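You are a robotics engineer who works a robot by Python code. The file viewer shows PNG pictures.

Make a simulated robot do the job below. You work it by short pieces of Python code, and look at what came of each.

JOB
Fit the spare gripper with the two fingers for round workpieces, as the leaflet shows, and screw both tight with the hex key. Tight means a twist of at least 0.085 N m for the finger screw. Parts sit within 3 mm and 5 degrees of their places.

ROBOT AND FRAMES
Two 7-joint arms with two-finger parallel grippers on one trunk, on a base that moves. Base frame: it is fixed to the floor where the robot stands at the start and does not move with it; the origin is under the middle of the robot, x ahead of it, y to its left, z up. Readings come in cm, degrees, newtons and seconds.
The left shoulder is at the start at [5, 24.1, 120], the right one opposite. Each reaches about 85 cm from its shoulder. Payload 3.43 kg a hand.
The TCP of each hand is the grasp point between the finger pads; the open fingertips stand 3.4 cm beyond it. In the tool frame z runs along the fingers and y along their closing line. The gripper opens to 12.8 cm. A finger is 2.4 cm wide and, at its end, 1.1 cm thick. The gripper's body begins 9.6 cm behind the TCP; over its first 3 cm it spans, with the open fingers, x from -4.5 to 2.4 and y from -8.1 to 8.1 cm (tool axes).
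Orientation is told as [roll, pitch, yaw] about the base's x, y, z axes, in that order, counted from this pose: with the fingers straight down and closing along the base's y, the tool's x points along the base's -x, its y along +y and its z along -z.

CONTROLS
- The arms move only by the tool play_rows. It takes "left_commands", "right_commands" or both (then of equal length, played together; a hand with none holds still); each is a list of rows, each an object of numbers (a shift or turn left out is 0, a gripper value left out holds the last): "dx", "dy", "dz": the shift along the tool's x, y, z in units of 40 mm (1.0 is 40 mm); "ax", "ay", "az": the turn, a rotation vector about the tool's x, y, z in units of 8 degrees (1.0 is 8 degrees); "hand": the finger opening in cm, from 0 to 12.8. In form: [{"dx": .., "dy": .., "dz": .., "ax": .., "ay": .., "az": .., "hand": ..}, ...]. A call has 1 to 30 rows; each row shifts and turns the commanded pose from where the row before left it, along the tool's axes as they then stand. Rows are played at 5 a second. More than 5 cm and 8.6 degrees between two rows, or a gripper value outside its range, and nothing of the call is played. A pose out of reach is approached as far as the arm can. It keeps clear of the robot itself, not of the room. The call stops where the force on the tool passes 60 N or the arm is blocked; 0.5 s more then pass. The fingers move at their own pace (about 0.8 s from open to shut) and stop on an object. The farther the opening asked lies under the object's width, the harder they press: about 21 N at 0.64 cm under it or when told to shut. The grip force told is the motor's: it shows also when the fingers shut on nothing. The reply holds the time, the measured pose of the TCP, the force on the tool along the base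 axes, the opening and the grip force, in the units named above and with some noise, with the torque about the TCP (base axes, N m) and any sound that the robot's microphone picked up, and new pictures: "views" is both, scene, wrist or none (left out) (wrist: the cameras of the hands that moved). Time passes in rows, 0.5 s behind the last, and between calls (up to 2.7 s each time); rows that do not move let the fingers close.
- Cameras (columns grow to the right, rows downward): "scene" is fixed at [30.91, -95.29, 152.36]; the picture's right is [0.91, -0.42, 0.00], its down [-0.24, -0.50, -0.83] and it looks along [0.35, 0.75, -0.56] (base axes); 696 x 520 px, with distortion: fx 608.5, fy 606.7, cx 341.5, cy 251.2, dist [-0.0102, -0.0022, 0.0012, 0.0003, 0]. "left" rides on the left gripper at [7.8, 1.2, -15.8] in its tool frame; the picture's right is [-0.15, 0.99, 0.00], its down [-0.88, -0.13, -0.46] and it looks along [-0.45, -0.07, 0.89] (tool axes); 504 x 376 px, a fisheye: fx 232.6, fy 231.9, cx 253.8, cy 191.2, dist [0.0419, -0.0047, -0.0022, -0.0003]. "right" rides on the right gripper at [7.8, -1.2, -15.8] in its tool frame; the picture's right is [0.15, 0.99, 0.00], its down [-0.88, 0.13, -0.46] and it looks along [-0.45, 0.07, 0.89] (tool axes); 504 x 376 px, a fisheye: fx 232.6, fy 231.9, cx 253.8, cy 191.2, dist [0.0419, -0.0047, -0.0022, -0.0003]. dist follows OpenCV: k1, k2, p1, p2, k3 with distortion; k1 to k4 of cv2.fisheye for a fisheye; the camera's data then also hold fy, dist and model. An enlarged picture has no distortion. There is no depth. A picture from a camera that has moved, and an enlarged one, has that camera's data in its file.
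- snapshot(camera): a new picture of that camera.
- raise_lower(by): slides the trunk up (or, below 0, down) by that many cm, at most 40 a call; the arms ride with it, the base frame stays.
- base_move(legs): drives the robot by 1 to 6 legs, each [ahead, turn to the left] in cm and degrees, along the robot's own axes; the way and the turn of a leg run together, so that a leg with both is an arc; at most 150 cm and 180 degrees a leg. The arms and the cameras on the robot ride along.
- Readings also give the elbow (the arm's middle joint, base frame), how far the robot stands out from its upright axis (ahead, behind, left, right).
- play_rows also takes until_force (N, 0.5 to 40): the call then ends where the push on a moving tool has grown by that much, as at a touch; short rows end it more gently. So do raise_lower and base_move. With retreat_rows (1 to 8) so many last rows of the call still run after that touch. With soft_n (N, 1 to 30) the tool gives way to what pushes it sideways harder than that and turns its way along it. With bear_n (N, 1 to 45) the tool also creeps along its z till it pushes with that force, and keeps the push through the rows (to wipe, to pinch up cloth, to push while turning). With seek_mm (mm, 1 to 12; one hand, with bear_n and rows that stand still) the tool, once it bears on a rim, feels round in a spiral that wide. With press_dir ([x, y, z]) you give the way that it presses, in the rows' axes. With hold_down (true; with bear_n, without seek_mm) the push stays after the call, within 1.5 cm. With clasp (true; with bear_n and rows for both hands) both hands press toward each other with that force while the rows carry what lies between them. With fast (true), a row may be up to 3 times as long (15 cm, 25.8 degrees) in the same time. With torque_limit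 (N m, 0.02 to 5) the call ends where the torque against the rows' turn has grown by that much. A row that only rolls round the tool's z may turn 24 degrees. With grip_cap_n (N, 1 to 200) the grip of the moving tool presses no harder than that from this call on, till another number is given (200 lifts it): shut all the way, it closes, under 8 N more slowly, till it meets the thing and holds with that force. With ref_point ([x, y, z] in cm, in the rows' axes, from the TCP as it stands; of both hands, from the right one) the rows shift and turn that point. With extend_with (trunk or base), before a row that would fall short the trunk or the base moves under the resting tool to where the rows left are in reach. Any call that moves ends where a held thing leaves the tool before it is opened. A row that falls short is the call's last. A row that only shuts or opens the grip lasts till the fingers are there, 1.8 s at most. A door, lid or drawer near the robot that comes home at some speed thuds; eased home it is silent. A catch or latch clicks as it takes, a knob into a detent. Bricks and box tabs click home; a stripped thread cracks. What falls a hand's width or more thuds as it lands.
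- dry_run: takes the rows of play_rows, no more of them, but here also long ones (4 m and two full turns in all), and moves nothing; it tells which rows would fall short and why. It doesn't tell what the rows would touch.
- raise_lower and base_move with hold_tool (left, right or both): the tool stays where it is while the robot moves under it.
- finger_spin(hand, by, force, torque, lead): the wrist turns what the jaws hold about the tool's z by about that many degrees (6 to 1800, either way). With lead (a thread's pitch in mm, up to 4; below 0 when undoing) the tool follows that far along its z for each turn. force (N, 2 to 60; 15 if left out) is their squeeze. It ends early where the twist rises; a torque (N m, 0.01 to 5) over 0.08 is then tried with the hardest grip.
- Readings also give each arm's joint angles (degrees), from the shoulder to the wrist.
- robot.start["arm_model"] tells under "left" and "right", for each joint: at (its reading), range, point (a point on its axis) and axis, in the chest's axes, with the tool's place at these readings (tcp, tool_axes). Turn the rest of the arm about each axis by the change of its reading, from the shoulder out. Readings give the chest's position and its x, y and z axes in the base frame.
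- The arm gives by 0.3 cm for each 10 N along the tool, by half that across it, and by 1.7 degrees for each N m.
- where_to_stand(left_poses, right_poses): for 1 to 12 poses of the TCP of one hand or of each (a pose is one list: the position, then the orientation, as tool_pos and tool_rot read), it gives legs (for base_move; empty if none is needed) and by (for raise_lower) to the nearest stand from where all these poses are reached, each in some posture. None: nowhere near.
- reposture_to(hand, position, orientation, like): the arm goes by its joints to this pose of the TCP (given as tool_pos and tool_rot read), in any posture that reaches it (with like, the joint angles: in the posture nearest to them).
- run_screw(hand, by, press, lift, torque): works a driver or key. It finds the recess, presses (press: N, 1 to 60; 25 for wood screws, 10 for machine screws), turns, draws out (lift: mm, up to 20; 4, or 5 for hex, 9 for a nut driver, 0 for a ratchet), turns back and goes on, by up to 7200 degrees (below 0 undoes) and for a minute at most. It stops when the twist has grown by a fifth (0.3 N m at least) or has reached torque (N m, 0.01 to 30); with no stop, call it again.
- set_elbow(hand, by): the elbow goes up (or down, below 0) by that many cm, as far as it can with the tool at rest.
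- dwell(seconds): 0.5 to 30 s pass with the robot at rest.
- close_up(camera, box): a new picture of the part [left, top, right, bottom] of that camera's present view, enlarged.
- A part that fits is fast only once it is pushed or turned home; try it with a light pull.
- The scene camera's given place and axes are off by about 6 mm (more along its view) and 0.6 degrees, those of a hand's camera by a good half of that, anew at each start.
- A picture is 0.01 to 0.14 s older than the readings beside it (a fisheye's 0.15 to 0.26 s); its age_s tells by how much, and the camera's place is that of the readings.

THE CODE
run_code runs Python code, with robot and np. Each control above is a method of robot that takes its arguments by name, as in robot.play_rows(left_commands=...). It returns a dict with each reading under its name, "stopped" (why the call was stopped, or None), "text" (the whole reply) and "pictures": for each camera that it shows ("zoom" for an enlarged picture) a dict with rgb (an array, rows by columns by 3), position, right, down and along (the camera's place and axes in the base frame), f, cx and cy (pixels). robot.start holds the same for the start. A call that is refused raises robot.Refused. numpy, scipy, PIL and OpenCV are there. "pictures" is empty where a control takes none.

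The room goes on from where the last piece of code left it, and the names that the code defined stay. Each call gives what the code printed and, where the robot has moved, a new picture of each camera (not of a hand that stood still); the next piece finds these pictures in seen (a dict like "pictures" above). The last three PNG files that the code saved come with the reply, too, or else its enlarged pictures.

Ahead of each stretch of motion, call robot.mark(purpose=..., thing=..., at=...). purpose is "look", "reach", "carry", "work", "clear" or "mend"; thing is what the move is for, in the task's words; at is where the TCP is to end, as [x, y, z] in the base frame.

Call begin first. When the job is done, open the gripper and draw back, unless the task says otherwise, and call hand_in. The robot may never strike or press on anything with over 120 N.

Request:
begin()

```text
The code runs in /workdir/runs/start0.
time: 0.0
left_tool_pos: [37.13, 3.88, 118.81]
left_tool_rot: [0.0, 0.1, 0.0]
left_contact_force: [-0.2, -0.4, 0.2]
left_wrist_torque: [0.01, -0.02, 0.0]
left_width: 12.81
left_grasp_force: 0.0
left_joint angles: [121.0, 19.2, -85.2, 95.5, -59.0, 101.1, -99.4]
left_elbow: [30.36, 32.55, 135.73]
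right_tool_pos: [37.19, -23.73, 112.34]
right_tool_rot: [0.0, -0.1, -0.1]
right_contact_force: [0.5, 0.3, 0.7]
right_wrist_torque: [0.04, 0.02, 0.01]
right_width: 12.8
right_grasp_force: 0.1
right_joint angles: [96.7, 53.3, -66.1, 115.6, 107.5, -114.1, 66.9]
right_elbow: [24.76, -47.76, 123.22]
trunk travel left (down, up): [-37.1, 3.0]
robot x, y, heading: [0.03, 0.17, 0.1]
stands out: [41.7, 28.0, 38.1, 54.7]
chest position: [0.02, 0.01, 119.91]
chest axes: [[1.0, 0.0, 0.0], [0.0, 1.0, 0.0], [0.0, 0.0, 1.0]]
at 0 s; pictures: scene, right, left
```

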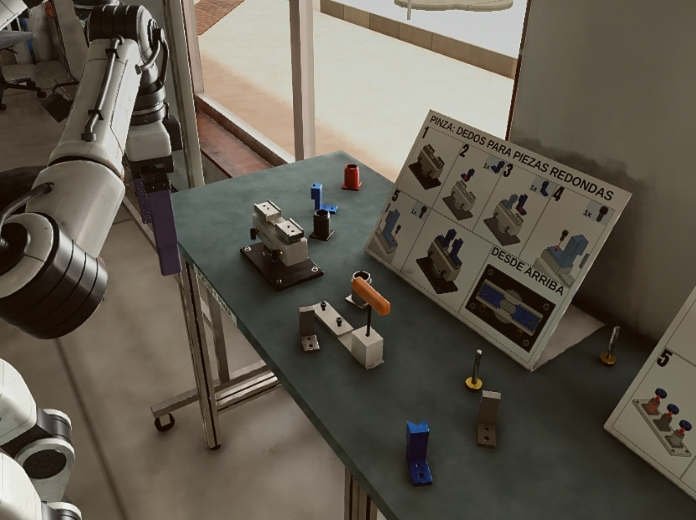

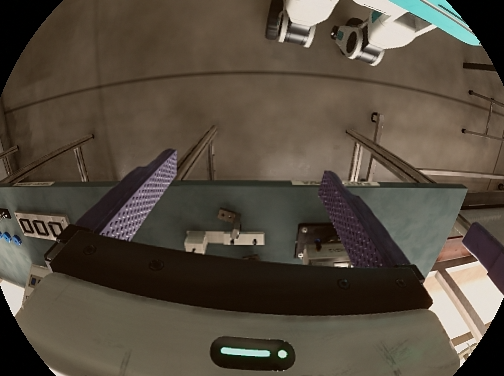

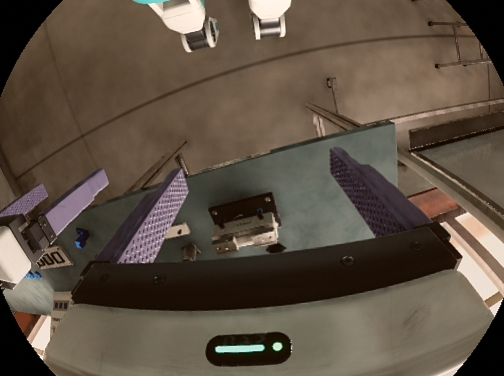

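```python
import cv2
from PIL import Image
def cu(cam,box,name):
    r=robot.close_up(camera=cam,box=box)
    p=r['pictures']['zoom']
    Image.fromarray(p['rgb']).save(name)
    return p
p1=cu('scene',[360,100,520,260],'a.png')
p2=cu('scene',[470,150,640,320],'b.png')
p3=cu('scene',[360,180,570,380],'c.png')
print({k:(v if k!='rgb' else v.shape) for k,v in p1.items()})
print(robot.start.keys())
print(robot.start['arm_model'])
```

```text
{'position': array([ 30.91, -95.29, 152.36]), 'right': array([ 0.9053, -0.4247,  0.    ]), 'down': array([-0.2358, -0.5026, -0.8318]), 'along': array([ 0.3533,  0.753 , -0.5551]), 'f': 1955.9, 'cx': 30.8, 'cy': 488.8, 'age_s': 0.03, 'rgb': (517, 696, 3)}
dict_keys(['stopped', 'text', 'time', 'left_tool_pos', 'left_tool_rot', 'left_contact_force', 'left_wrist_torque', 'left_width', 'left_grasp_force', 'left_joint angles', 'left_elbow', 'right_tool_pos', 'right_tool_rot', 'right_contact_force', 'right_wrist_torque', 'right_width', 'right_grasp_force', 'right_joint angles', 'right_elbow', 'trunk travel left (down, up)', 'robot x, y, heading', 'stands out', 'chest position', 'chest axes', 'pictures', 'arm_model'])
{'left': {'at': [120.95, 19.25, -85.21, 95.46, -58.97, 101.11, -99.44], 'range': [[-66.0, 170.0], [-23.0, 147.0], [-147.0, 147.0], [2.0, 144.0], [-164.0, 164.0], [-115.0, 115.0], [-172.0, 172.0]], 'point': [[5.0, 17.67, 0.0], [5.0, 24.11, 0.0], [12.53, 27.18, 4.52], [30.58, 32.45, 15.53], [33.78, 23.64, 18.4], [37.06, 3.89, 22.34], [37.06, 3.89, 16.84]], 'axis': [[0.0, -1.0, 0.0], [-0.5143, 0.0, 0.8576], [-0.8096, -0.3297, -0.4856], [0.5361, -0.0788, -0.8405], [-0.1607, 0.9679, -0.1933], [0.9865, 0.1639, 0.0005], [-0.0006, 0.0004, 1.0]], 'slides': [False, False, False, False, False, False, False], 'tcp': [37.07, 3.88, -1.26], 'tool_axes':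 [[-1.0, 0.0001, -0.0006], [0.0001, 1.0, -0.0004], [0.0006, -0.0004, -1.0]]}, 'right': {'at': [96.72, 53.27, -66.15, 115.56, 107.47, -114.14, 66.94], 'range': [[-66.0, 170.0], [-23.0, 147.0], [-147.0, 147.0], [2.0, 144.0], [-164.0, 164.0], [-115.0, 115.0], [-172.0, 172.0]], 'point': [[5.0, -17.68, 0.0], [5.0, -24.12, 0.0], [10.52, -31.57, 0.65], [24.77, -47.87, 3.14], [29.87, -40.78, 7.62], [37.17, -23.66, 15.97], [37.17, -23.66, 10.47]], 'axis': [[0.0, -1.0, 0.0], [0.117, 0.0, -0.9931], [0.5939, -0.8015, 0.07], [-0.4289, -0.2418, 0.8704], [0.3578, 0.8392, 0.4095], [0.92, -0.392, -0.0006], [-0.0003, 0.0007, -1.0]], 'slides': [False, False, False, False, False, False, False], 'tcp': [37.16, -23.65, -7.63], 'tool_axes': [[-1.0, 0.0002, 0.0003], [0.0002, 1.0, 0.0007], [-0.0003, 0.0007, -1.0]]}}
at 0 s; pictures: a.png, b.png, c.png
```

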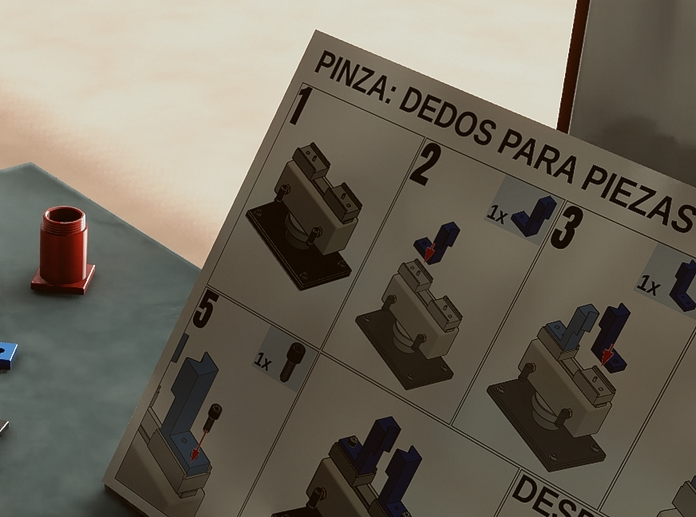

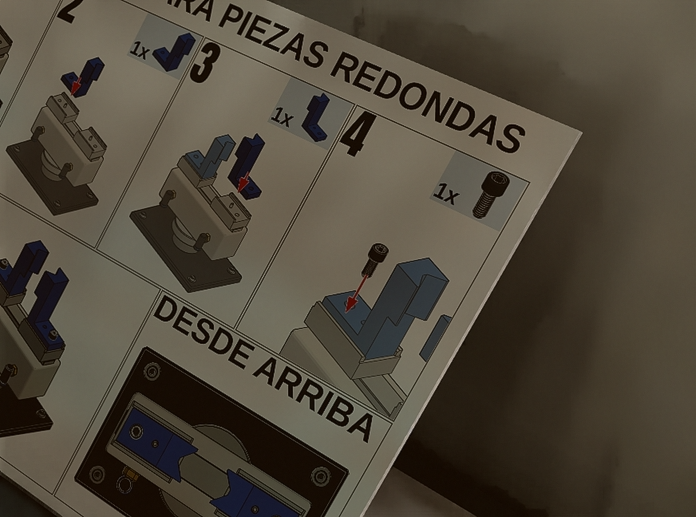

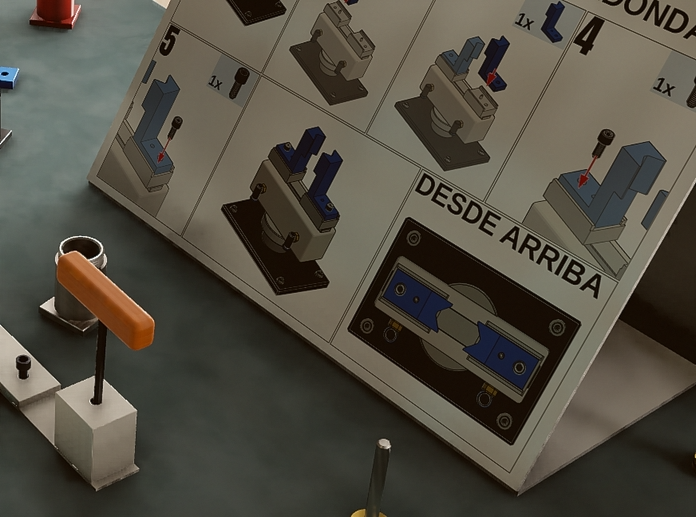

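```python
def cu(cam,box,name,gamma=0.7,scale=1.5):
    r=robot.close_up(camera=cam,box=box)
    p=r['pictures']['zoom']
    im=(255*(p['rgb']/255.)**gamma).astype(np.uint8)
    if scale!=1: im=cv2.resize(im,None,fx=scale,fy=scale,interpolation=cv2.INTER_CUBIC)
    Image.fromarray(im).save(name)
    return p
zg=cu('scene',[225,190,341,295],'a.png',scale=1)
zk=cu('scene',[285,270,401,375],'b.png',scale=1)
zf=cu('scene',[390,385,520,495],'c.png',scale=1)
for p in (zg,zk,zf): print({k:(v if k!='rgb' else v.shape) for k,v in p.items()})
```

```text
{'position': array([ 30.91, -95.29, 152.36]), 'right': array([ 0.9053, -0.4247,  0.    ]), 'down': array([-0.2358, -0.5026, -0.8318]), 'along': array([ 0.3533,  0.753 , -0.5551]), 'f': 2984.5, 'cx': 635.2, 'cy': 301.6, 'age_s': 0.03, 'rgb': (517, 696, 3)}
{'position': array([ 30.91, -95.29, 152.36]), 'right': array([ 0.9053, -0.4247,  0.    ]), 'down': array([-0.2358, -0.5026, -0.8318]), 'along': array([ 0.3533,  0.753 , -0.5551]), 'f': 2989.3, 'cx': 340.6, 'cy': -92.5, 'age_s': 0.03, 'rgb': (517, 696, 3)}
{'position': array([ 30.91, -95.29, 152.36]), 'right': array([ 0.9053, -0.4247,  0.    ]), 'down': array([-0.2358, -0.5026, -0.8318]), 'along': array([ 0.3533,  0.753 , -0.5551]), 'f': 2848.3, 'cx': -183.8, 'cy': -628.3, 'age_s': 0.03, 'rgb': (517, 696, 3)}
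at 0 s; pictures: a.png, b.png, c.png
```

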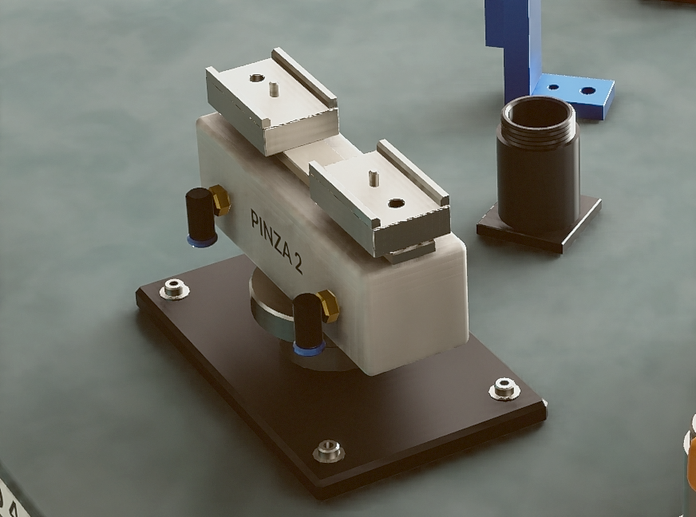

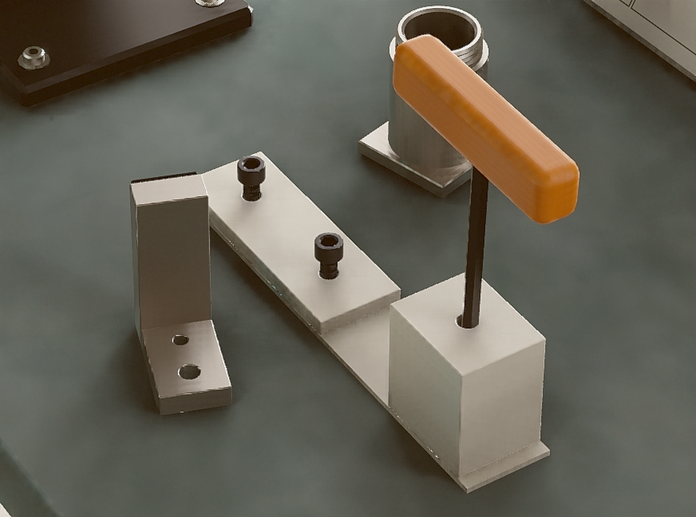

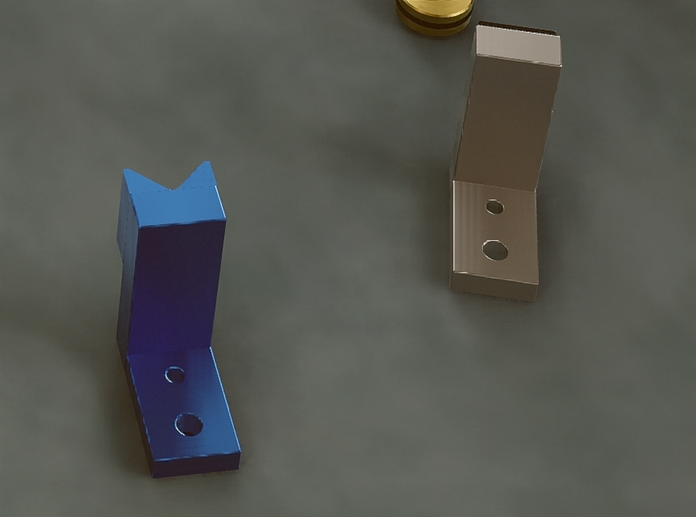

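```python
zf2=cu('scene',[280,165,370,245],'a.png',scale=1)
_=cu('scene',[460,255,570,350],'b.png',scale=1.5,gamma=0.55)
_=cu('scene',[430,150,550,250],'c.png',scale=1.5,gamma=0.55)
```

```text
at 0 s; pictures: a.png, b.png, c.png
```

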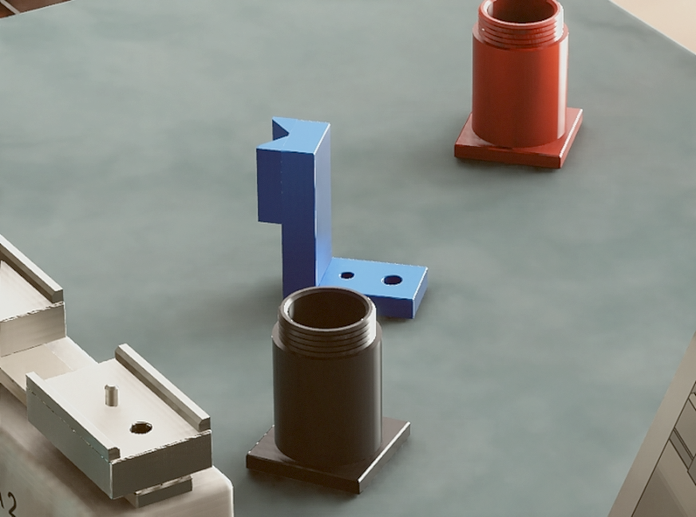

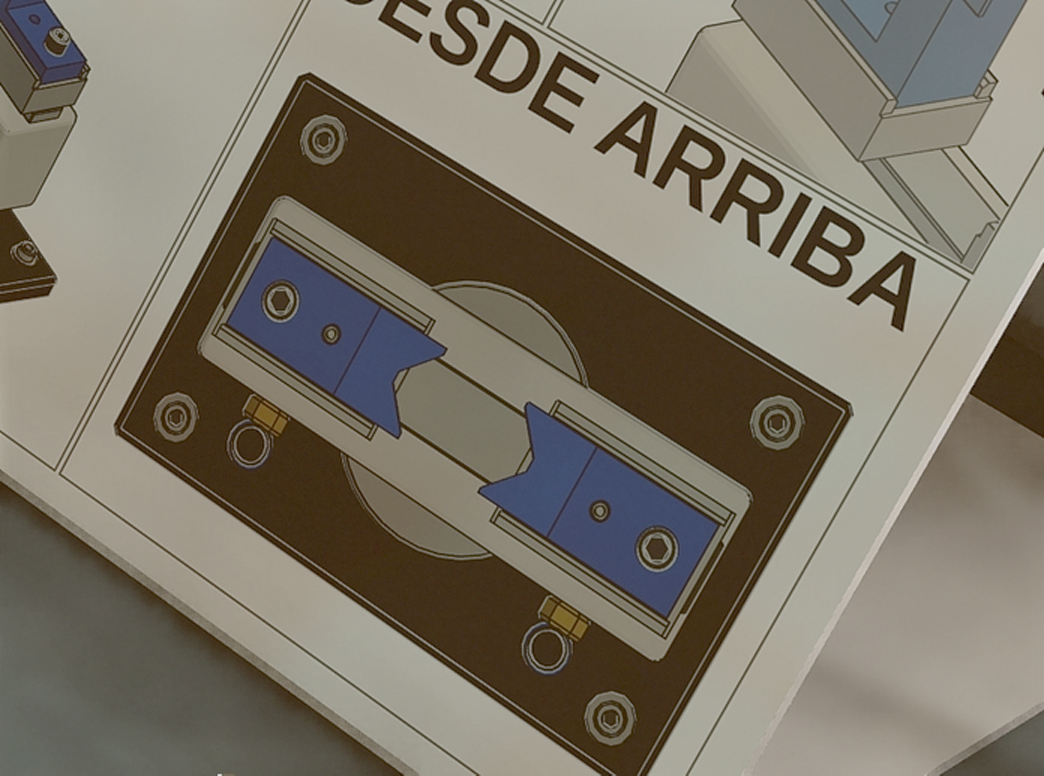

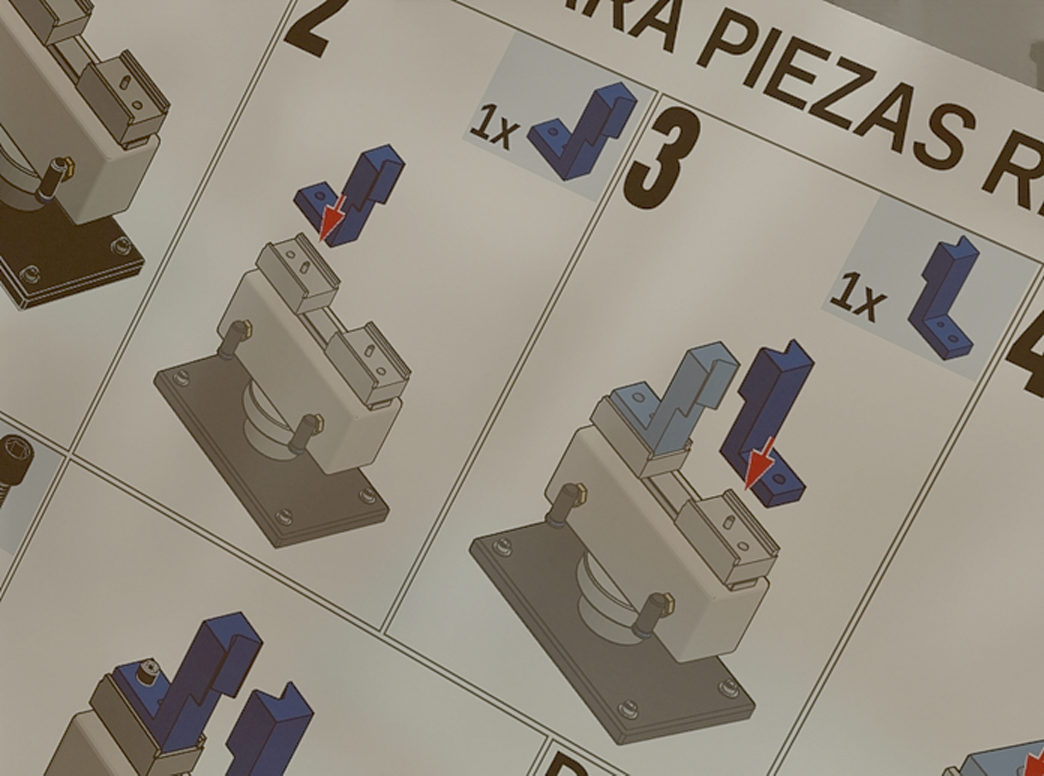

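```python
zl=cu('left',[195,180,295,265],'a.png',scale=1)
zr=cu('right',[175,195,275,270],'b.png',scale=1)
zr2=cu('right',[280,205,370,275],'c.png',scale=1)
for p in (zl,zr,zr2,zf2): print({k:(v if k!='rgb' else v.shape) for k,v in p.items()})
for k,p in robot.start['pictures'].items(): print(k,{k:(v if k!='rgb' else v.shape) for k,v in p.items()})
```

```text
{'position': array([ 29.32,   5.04, 134.66]), 'right': array([ 0.1469,  0.9891, -0.0011]), 'down': array([ 0.8803, -0.1302,  0.4561]), 'along': array([ 0.451 , -0.0681, -0.8899]), 'f': 1119.1, 'cx': 297.4, 'cy': 92.2, 'age_s': 0.228, 'rgb': (504, 504, 3)}
{'position': array([ 29.52, -24.75, 128.14]), 'right': array([-0.146 ,  0.9893,  0.0011]), 'down': array([0.8804, 0.1294, 0.4563]), 'along': array([ 0.4513,  0.0676, -0.8898]), 'f': 1100.8, 'cx': 399.9, 'cy': 42.0, 'age_s': 0.24, 'rgb': (504, 504, 3)}
{'position': array([ 29.52, -24.75, 128.14]), 'right': array([-0.146 ,  0.9893,  0.0011]), 'down': array([0.8804, 0.1294, 0.4563]), 'along': array([ 0.4513,  0.0676, -0.8898]), 'f': 1119.1, 'cx': -126.8, 'cy': -9.8, 'age_s': 0.24, 'rgb': (504, 504, 3)}
{'position': array([ 30.91, -95.29, 152.36]), 'right': array([ 0.9053, -0.4247,  0.    ]), 'down': array([-0.2358, -0.5026, -0.8318]), 'along': array([ 0.3533,  0.753 , -0.5551]), 'f': 3918.0, 'cx': 454.5, 'cy': 557.2, 'age_s': 0.03, 'rgb': (517, 696, 3)}
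scene {'position': array([ 30.91, -95.29, 152.36]), 'right': array([ 0.9053, -0.4247,  0.    ]), 'down': array([-0.2358, -0.5026, -0.8318]), 'along': array([ 0.3533,  0.753 , -0.5551]), 'f': 608.5, 'cx': 341.5, 'cy': 251.2, 'fy': 606.7, 'dist': array([-0.0102, -0.0022,  0.0012,  0.0003,  0.    ]), 'model': 'radial', 'age_s': 0.03, 'rgb': (520, 696, 3)}
right {'position': array([ 29.52, -24.75, 128.14]), 'right': array([-0.146 ,  0.9893,  0.0011]), 'down': array([0.8804, 0.1294, 0.4563]), 'along': array([ 0.4513,  0.0676, -0.8898]), 'f': 232.6, 'cx': 253.8, 'cy': 191.2, 'fy': 231.9, 'dist': array([ 0.0419, -0.0047, -0.0022, -0.0003]), 'model': 'fisheye', 'age_s': 0.24, 'rgb': (376, 504, 3)}
left {'position': array([ 29.32,   5.04, 134.66]), 'right': array([ 0.1469,  0.9891, -0.0011]), 'down': array([ 0.8803, -0.1302,  0.4561]), 'along': array([ 0.451 , -0.0681, -0.8899]), 'f': 232.6, 'cx': 253.8, 'cy': 191.2, 'fy': 231.9, 'dist': array([ 0.0419, -0.0047, -0.0022, -0.0003]), 'model': 'fisheye', 'age_s': 0.228, 'rgb': (376, 504, 3)}
at 0 s; pictures: a.png, b.png, c.png
```

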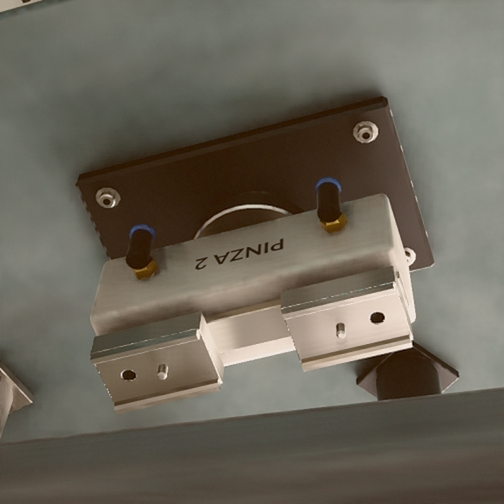

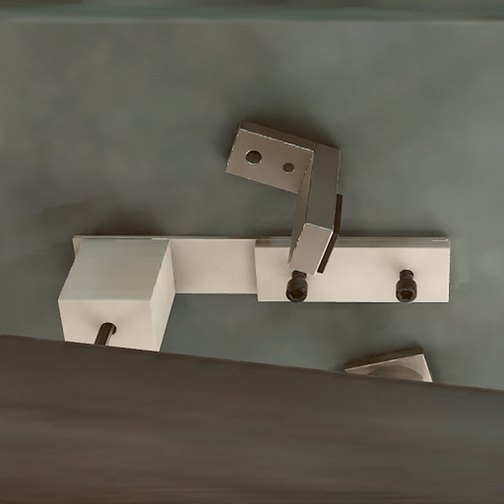

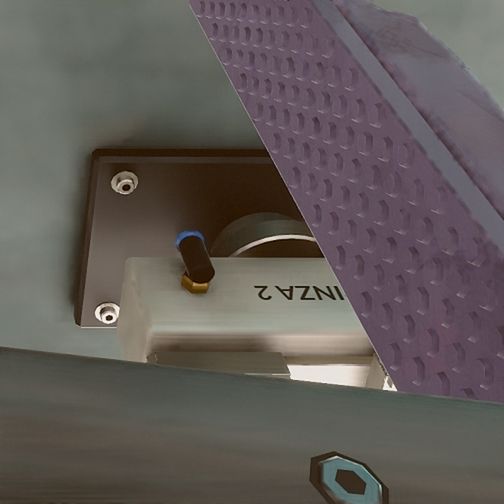

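```python
np.set_printoptions(precision=2,suppress=True,linewidth=150)
from scipy.spatial.transform import Rotation as Rot
def ray(p,u,v):
    d=p['along']+p['right']*(u-p['cx'])/p['f']+p['down']*(v-p['cy'])/p.get('fy',p['f'])
    return np.array(p['position'],float),d/np.linalg.norm(d)
def tri(*obs):
    A=np.zeros((3,3));b=np.zeros(3);R=[]
    for p,u,v in obs:
        o,d=ray(p,u,v);M=np.eye(3)-np.outer(d,d);A+=M;b+=M@o;R.append((M,o))
    x=np.linalg.solve(A,b)
    return x,np.array([np.linalg.norm(M@(x-o)) for M,o in R])
def onz(p,u,v,z):
    o,d=ray(p,u,v);return o+d*(z-o[2])/d[2]
def proj(p,X):
    d=np.array(X,float)-p['position'];z=d@p['along']
    return np.array([p['cx']+p['f']*(d@p['right'])/z,p['cy']+p['f']*(d@p['down'])/z])
print('holeL',tri((zg,257,77),(zl,377,318)))
print('holeR',tri((zg,396,203),(zl,128,375)))
print('pinL top',tri((zg,274,84),(zl,341,334)))
print('pinR top',tri((zg,374,173),(zl,163,376)))
print('bolt fl',tri((zg,174,285),(zl,366,133)))
print('bolt fr',tri((zg,329,447),(zl,106,200),(zr2,125,185)))
print('bolt br',tri((zg,504,384),(zr2,109,316)))
print('screw1',tri((zk,251,163),(zr,406,294)))
print('screw2',tri((zk,329,241),(zr,296,294)))
print('keyhole',tri((zk,467,321),(zr,108,329)))
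print('grey hole',tri((zk,189,372),(zr,254,157)))
print('grey hole2',tri((zk,180,340),(zr,288,167)))
print('corner tray',tri((zk,467,488),(zr,74,237)))
```

```text
holeL (array([61.11,  3.82, 94.69]), array([0.17, 0.17]))
holeR (array([62.45, -7.78, 95.02]), array([0.16, 0.16]))
pinL top (array([61.29,  2.15, 95.22]), array([0.21, 0.21]))
pinR top (array([62.3 , -6.09, 95.45]), array([0.21, 0.21]))
bolt fl (array([56.96,  4.35, 85.59]), array([0.01, 0.01]))
bolt fr (array([58.7 , -9.07, 86.24]), array([0.32, 0.24, 0.51]))
bolt br (array([66.75, -7.47, 85.81]), array([0.49, 0.49]))
screw1 (array([ 63.23, -19.49,  86.99]), array([0.36, 0.36]))
screw2 (array([ 63.85, -24.64,  87.14]), array([0.36, 0.36]))
keyhole (array([ 64.84, -32.8 ,  89.76]), array([0.37, 0.37]))
grey hole (array([ 57.53, -27.31,  85.75]), array([0.26, 0.26]))
grey hole2 (array([ 57.87, -25.73,  85.72]), array([0.26, 0.26]))
corner tray (array([ 63.55, -35.47,  85.35]), array([0.29, 0.29]))
at 0 s; pictures: none, as the robot has not moved
```

```python
zt=84.9
for n,p,u,v,z in [('A bighole',zf2,393,280,zt+.8),('A small',zf2,347,275,zt+.8),('A c1',zf2,428,266,zt+.8),('A c2',zf2,414,298,zt+.8),('A c3',zf2,332,257,zt+.8),('A c2b',zf2,413,318,zt),
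 ('B bighole',zf,189,424,zt+.8),('B small',zf,175,375,zt+.8),('B c1',zf,154,460,zt+.8),('B c2',zf,241,453,zt+.8),('B c3',zf,128,355,zt+.8),('B c4',zf,211,348,zt+.8),('B c1b',zf,153,477,zt),('B c2b',zf,239,469,zt),
 ('black base1',zf2,247,467,zt),('black base2',zf2,359,493,zt),('black base3',zf2,410,434,zt),
 ('red base1',zf2,455,157,zt),('red base2',zf2,560,169,zt),('red base3',zf2,582,120,zt),
 ('grey2 hole',zf,495,250,zt+.8),('steel1',zk,359,152,zt),('steel2',zk,442,197,zt)]:
    print(n,onz(p,u,v,z))
s0=robot.start['pictures']['scene']
for n,u,v in [('leaf bl',365,252),('leaf br',530,372),('leaf back',606,324),('tab1',172,194),('tab2',342,151),('tab3',385,518)]:
    print(n,onz(s0,u,v,zt))
for z in (90,91,92,92.5,93):
    print(z,'Btop',onz(zf,138,226,z),onz(zf,226,219,z),'Atop',onz(zf2,330,123,z),onz(zf2,314,153,z))
for z in (105,108,110,112): print(z,onz(s0,431,110,z),onz(s0,633,193,z))
```

```text
A bighole [78.7  11.53 85.7 ]
A small [77.41 12.52 85.7 ]
A c1 [80.19 11.9  85.7 ]
A c2 [78.84 10.1  85.7 ]
A c3 [77.45 13.89 85.7 ]
A c2b [78.81 10.14 84.9 ]
B bighole [ 60.64 -55.74  85.7 ]
B small [ 61.11 -54.22  85.7 ]
B c1 [ 59.21 -56.3   85.7 ]
B c2 [ 61.44 -57.11  85.7 ]
B c3 [ 60.27 -53.11  85.7 ]
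B c4 [ 62.48 -53.89  85.7 ]
B c1b [ 59.25 -56.27  84.9 ]
B c2b [ 61.49 -57.05  84.9 ]
black base1 [70.03  3.78 84.9 ]
black base2 [72.66  0.84 84.9 ]
black base3 [75.6   3.38 84.9 ]
red base1 [85.08 20.12 84.9 ]
red base2 [88.15 17.65 84.9 ]
red base3 [90.61 20.76 84.9 ]
grey2 hole [ 71.68 -54.49  85.7 ]
steel1 [ 67.67 -18.5   84.9 ]
steel2 [ 69.24 -22.07  84.9 ]
leaf bl [77.96 -6.03 84.9 ]
leaf br [ 85.83 -46.49  84.9 ]
leaf back [104.92 -42.95  84.9 ]
tab1 [48.37 34.72 84.9 ]
tab2 [94.38 39.66 84.9 ]
tab3 [ 53.94 -58.54  84.9 ]
90 Btop [ 60.74 -52.33  90.  ] [ 63.03 -53.14  90.  ] Atop [78.15 15.47 90.  ] [76.78 13.68 90.  ]
91 Btop [ 60.26 -53.02  91.  ] [ 62.52 -53.82  91.  ] Atop [77.39 13.69 91.  ] [76.04 11.94 91.  ]
92 Btop [ 59.78 -53.71  92.  ] [ 62.  -54.5  92. ] Atop [76.63 11.92 92.  ] [75.3  10.19 92.  ]
92.5 Btop [ 59.54 -54.05  92.5 ] [ 61.75 -54.83  92.5 ] Atop [76.25 11.03 92.5 ] [74.94  9.32 92.5 ]
93 Btop [ 59.3 -54.4  93. ] [ 61.49 -55.17  93.  ] Atop [75.88 10.14 93.  ] [74.57  8.44 93.  ]
105 [101.83  10.5  105.  ] [111.58 -35.73 105.  ]
108 [ 97.34   3.8  108.  ] [106.47 -39.5  108.  ]
110 [ 94.34  -0.67 110.  ] [103.06 -42.02 110.  ]
112 [ 91.35  -5.14 112.  ] [ 99.66 -44.53 112.  ]
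at 0 s; pictures: none, as the robot has not moved
```

```python
L=[[76.1,13.4,92,0,0,143],[76.1,13.4,106,0,0,143],[61.5,0.6,101.5,0,0,-83.4],[61.5,0.6,106,0,0,-83.4]]
R_=[[61.6,-52.7,92,0,0,71.7],[61.6,-52.7,112,0,0,71.7],[62,-4.5,101.5,0,0,96.6],[63.2,-19.5,90,0,0,96.6],[61.1,3.8,99.5,0,0,96.6],[64.8,-32.8,100,0,0,96.6],[61.1,3.8,116,0,0,96.6],[61.1,3.8,108,0,0,96.6],[62.4,-7.8,116,0,0,96.6]]
r=robot.where_to_stand(left_poses=L,right_poses=R_);print(r['text'])
_=cu('scene',[0,0,348,260],'a.png',scale=1)
_=cu('scene',[0,260,348,520],'b.png',scale=1)
_=cu('right',[130,0,420,220],'c.png',scale=1.5)
zbase=_
print({k:(v if k!='rgb' else v.shape) for k,v in _.items()})
```

```text
legs: [[30.0, 0.0], [0.0, 15.0]]
by: 0.0
{'position': array([ 29.52, -24.75, 128.14]), 'right': array([-0.15,  0.99,  0.  ]), 'down': array([0.88, 0.13, 0.46]), 'along': array([ 0.45,  0.07, -0.89]), 'f': 264.3, 'cx': 200.7, 'cy': 407.2, 'age_s': 0.24, 'rgb': (504, 504, 3)}
at 0 s; pictures: scene, a.png, b.png, c.png
```

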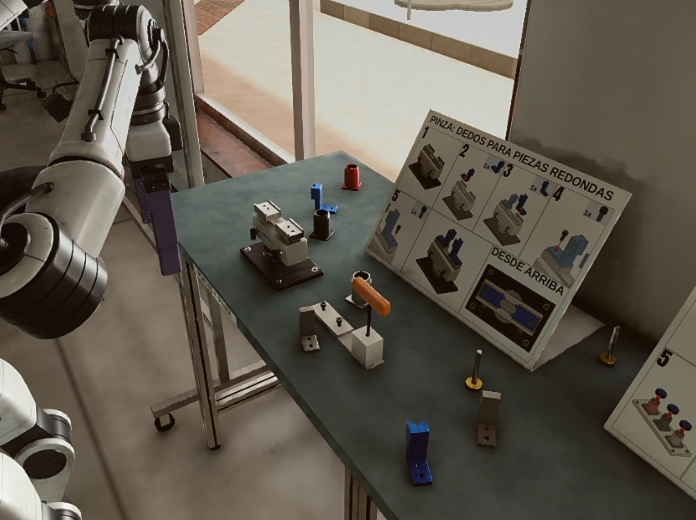

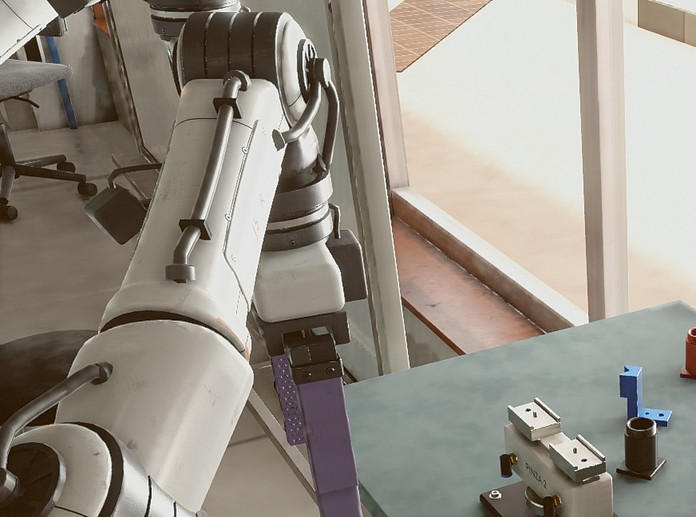

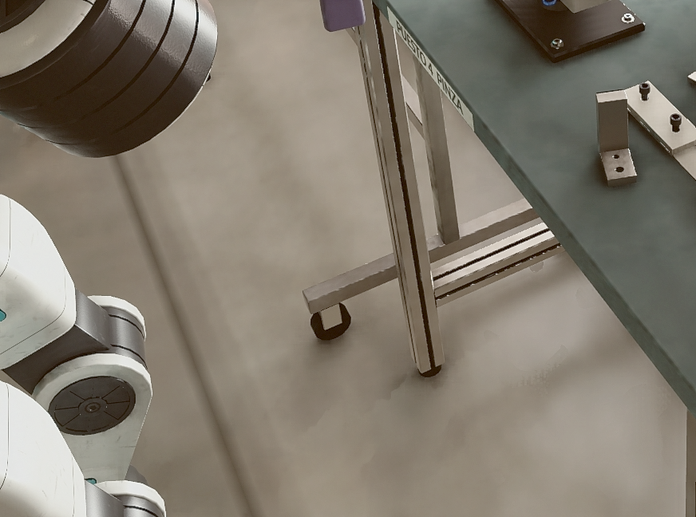

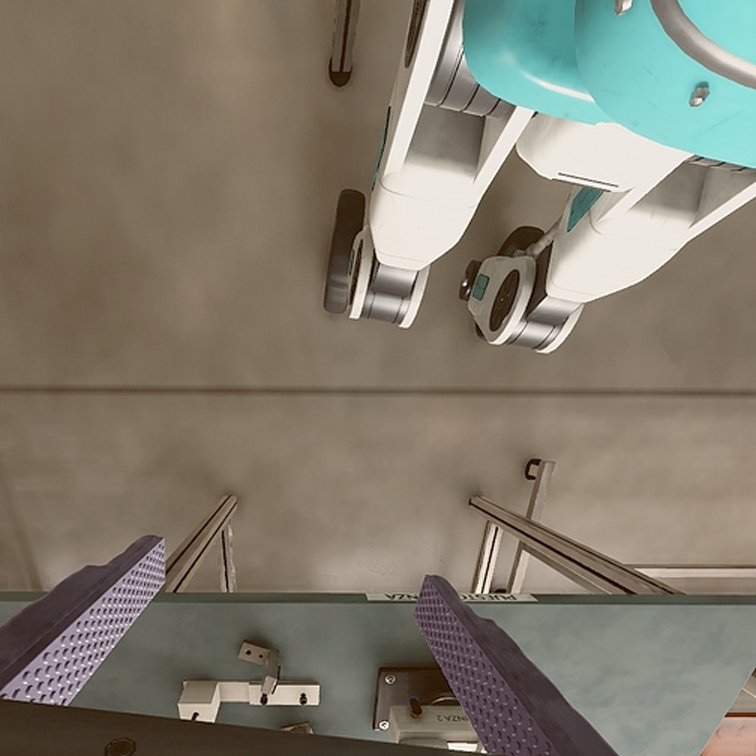

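```python
from scipy.optimize import least_squares
AM=robot.start['arm_model']
R0=np.diag([-1.,1,-1])
def Rtool(rpy): return Rot.from_euler('xyz',rpy,degrees=True).as_matrix()@R0
def fk(h,q):
    m=AM[h];R=np.eye(3);t=np.zeros(3);pts=[]
    for i in range(7):
        p=np.array(m['point'][i]);a=np.array(m['axis'][i]);a=a/np.linalg.norm(a)
        pts.append(R@p+t)
        Ri=Rot.from_rotvec(a*np.radians(q[i]-m['at'][i])).as_matrix()
        t=t+R@(p-Ri@p);R=R@Ri
    return R@np.array(m['tcp'])+t,R@np.array(m['tool_axes']).T,np.array(pts)
def ik(h,pos,rpy,chest,q0=None):
    m=AM[h];lo,hi=np.array(m['range']).T
    q0=np.array(m['at'] if q0 is None else q0);Rt=Rtool(rpy)
    def f(q):
        p,R,_=fk(h,q)
        return np.r_[p+chest-pos,30*Rot.from_matrix(R@Rt.T).as_rotvec(),0.003*(q-q0)]
    s=least_squares(f,np.clip(q0,lo+.1,hi-.1),bounds=(lo,hi))
    return s.x,np.linalg.norm(s.fun[:6]),fk(h,s.x)[2][3]+chest
def track(h,poses,chest,q=None):
    q=np.array(AM[h]['at'] if q is None else q)
    p,R,_=fk(h,q);cur=np.r_[p+chest,0,0,0]
    for P in poses:
        P=np.array(P,float);w=0
        for s in np.linspace(0,1,7)[1:]:
            c=cur+(P-cur)*s;q,e,el=ik(h,c[:3],c[3:],chest,q);w=max(w,e)
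        cur=P;print(h,P,'q',q.round(0),'err %.2f'%w,'elb',el.round(0))
L=[[76.1,13.4,92,0,0,143],[76.1,13.4,106,0,0,143],[61.5,0.6,106,0,0,276.6],[61.5,0.6,101.5,0,0,276.6]]
for bx in (18,22):
    print(bx);ch=np.array([bx,0,120.])
    track('left',L,ch);track('right',R_,ch)
```

```text
18
left [ 76.1  13.4  92.    0.    0.  143. ] q [  98.   16. -116.   62.  -72.   74.    4.] err 0.00 elb [ 53.  31. 123.]
left [ 76.1  13.4 106.    0.    0.  143. ] q [ 110.   16. -111.   59.  -66.   88.    2.] err 0.00 elb [ 52.  31. 130.]
left [ 61.5   0.6 106.    0.    0.  276.6] q [ 132.    4. -126.   90.  -43.   67.  158.] err 0.00 elb [ 47.  25. 140.]
left [ 61.5   0.6 101.5   0.    0.  276.6] q [ 129.    2. -129.   92.  -45.   61.  159.] err 0.00 elb [ 48.  24. 138.]
right [ 61.6 -52.7  92.    0.    0.   71.7] q [ 73.  77. -77.  83.  87. -86. -66.] err 0.00 elb [ 32. -54. 118.]
right [ 61.6 -52.7 112.    0.    0.   71.7] q [ 103.   72.  -77.   76.   88. -115.  -67.] err 0.00 elb [ 34. -53. 123.]
right [ 62.   -4.5 101.5   0.    0.   96.6] q [ 92.  20. -83.  96.  93. -97. -21.] err 0.00 elb [ 53. -33. 121.]
right [ 63.2 -19.5  90.    0.    0.   96.6] q [ 81.  44. -90. 103.  82. -85. -37.] err 0.00 elb [ 46. -44. 116.]
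right [61.1  3.8 99.5  0.   0.  96.6] q [ 90.   6. -85.  86.  90. -95. -16.] err 0.00 elb [ 54. -25. 120.]
right [ 64.8 -32.8 100.    0.    0.   96.6] q [ 89.  60. -83.  99.  91. -97. -58.] err 0.00 elb [ 40. -50. 120.]
right [ 61.1   3.8 116.    0.    0.   96.6] q [ 108.    2.  -77.   74.  105. -107.  -21.] err 0.00 elb [ 52. -23. 130.]
right [ 61.1   3.8 108.    0.    0.   96.6] q [ 101.    5.  -82.   82.  100. -100.  -18.] err 0.00 elb [ 53. -25. 126.]
right [ 62.4  -7.8 116.    0.    0.   96.6] q [ 107.   21.  -77.   87.  106. -110.  -26.] err 0.00 elb [ 51. -34. 129.]
22
left [ 76.1  13.4  92.    0.    0.  143. ] q [ 101.   21. -117.   76.  -73.   71.   12.] err 0.00 elb [ 56.  34. 125.]
left [ 76.1  13.4 106.    0.    0.  143. ] q [ 114.   22. -111.   74.  -65.   85.   10.] err 0.00 elb [ 54.  34. 131.]
left [ 61.5   0.6 106.    0.    0.  276.6] q [ 138.    4. -126.   99.  -40.   62.  162.] err 0.00 elb [ 49.  25. 142.]
left [ 61.5   0.6 101.5   0.    0.  276.6] q [ 134.    2. -130.  101.  -43.   56.  164.] err 0.00 elb [ 50.  24. 141.]
right [ 61.6 -52.7  92.    0.    0.   71.7] q [ 72.  85. -79.  92.  88. -84. -64.] err 0.00 elb [ 32. -55. 119.]
right [ 61.6 -52.7 112.    0.    0.   71.7] q [ 110.   79.  -85.   86.   92. -115.  -64.] err 0.00 elb [ 34. -54. 123.]
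right [ 62.   -4.5 101.5   0.    0.   96.6] q [ 98.  22. -90. 105.  98. -91. -14.] err 0.00 elb [ 56. -34. 124.]
right [ 63.2 -19.5  90.    0.    0.   96.6] q [ 87.  48. -99. 113.  84. -81. -31.] err 0.00 elb [ 49. -46. 119.]
right [61.1  3.8 99.5  0.   0.  96.6] q [ 95.   7. -90.  95.  95. -90.  -9.] err 0.00 elb [ 58. -26. 123.]
right [ 64.8 -32.8 100.    0.    0.   96.6] q [ 96.  66. -91. 108.  94. -94. -54.] err 0.00 elb [ 41. -52. 121.]
right [ 61.1   3.8 116.    0.    0.   96.6] q [ 114.    5.  -82.   83.  113. -102.  -14.] err 0.00 elb [ 55. -25. 133.]
right [ 61.1   3.8 108.    0.    0.   96.6] q [107.   7. -87.  91. 107. -94. -11.] err 0.00 elb [ 57. -26. 129.]
right [ 62.4  -7.8 116.    0.    0.   96.6] q [ 113.   25.  -82.   96.  113. -104.  -21.] err 0.00 elb [ 54. -35. 131.]
at 0 s; pictures: none, as the robot has not moved
```

```python
def projraw(p,X):
    d=np.array(X,float)-p['position'];x,y,z=d@p['right'],d@p['down'],d@p['along']
    if p.get('model')=='fisheye':
        r=np.hypot(x,y);th=np.arctan2(r,z);k=p['dist'];td=th*(1+k[0]*th**2+k[1]*th**4+k[2]*th**6+k[3]*th**8)
        return np.array([p['cx']+p['f']*td*x/r,p['cy']+p['fy']*td*y/r])
    return np.array([p['cx']+p['f']*x/z,p['cy']+p.get('fy',p['f'])*y/z])
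Z={}
def zoom(cam,X,key,half=None,cur=None):
    cur=cur or robot.snapshot(camera=cam)['pictures'][cam]
    u,v=projraw(cur,X)
    H,W=cur['rgb'].shape[:2]
    if cam=='scene': hw=half or 58;hh=hw*0.745
    else: hw=hh=half or 40
    u=np.clip(u,hw,W-hw);v=np.clip(v,hh,H-hh)
    p=robot.close_up(camera=cam,box=[int(u-hw),int(v-hh),int(u+hw),int(v+hh)])['pictures']['zoom']
    p['cam']=cam;Z[key]=p;return p
def show(keys,name,gamma=0.7,scale=1):
    ims=[]
    for k in ([keys] if isinstance(keys,str) else keys):
        im=(255*(Z[k]['rgb']/255.)**gamma).astype(np.uint8)
        if scale!=1: im=cv2.resize(im,None,fx=scale,fy=scale,interpolation=cv2.INTER_CUBIC)
        ims.append(im)
    H=max(i.shape[0] for i in ims)
    Image.fromarray(np.hstack([np.pad(i,((0,H-i.shape[0]),(0,0),(0,0))) for i in ims])).save(name)
zoom('scene',[61.8,-2,93],'s_jaw');zoom('scene',[61.8,-2,88],'s_base');zoom('scene',[77,13,88],'s_A');zoom('scene',[61,-54,88],'s_B')
zoom('scene',[62,-24,87],'s_scr');zoom('scene',[64.8,-32.8,94],'s_key')
zoom('left',[61.8,-2,92],'l0_jaw');zoom('right',[62,-27,87],'r0_scr');zoom('right',[60,-5,87],'r0_base');zoom('left',[61,-54,88],'l0_B');zoom('left',[63,-20,87],'l0_scr')
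for k,p in Z.items(): print(k,p['f'],p['rgb'].shape)
show('s_jaw','a.png',scale=2,gamma=1);show('s_key','b.png',scale=2);show('s_scr','c.png',scale=2)
```

```text
s_jaw 3643.5 (517, 696, 3)
s_base 3605.0 (517, 696, 3)
s_A 3643.5 (517, 696, 3)
s_B 3640.0 (517, 696, 3)
s_scr 3649.8 (517, 696, 3)
s_key 3605.0 (517, 696, 3)
l0_jaw 1384.5 (504, 504, 3)
r0_scr 1364.4 (504, 504, 3)
r0_base 1277.3 (504, 504, 3)
l0_B 743.1 (504, 504, 3)
l0_scr 1248.5 (504, 504, 3)
at 0 s; pictures: a.png, b.png, c.png
```

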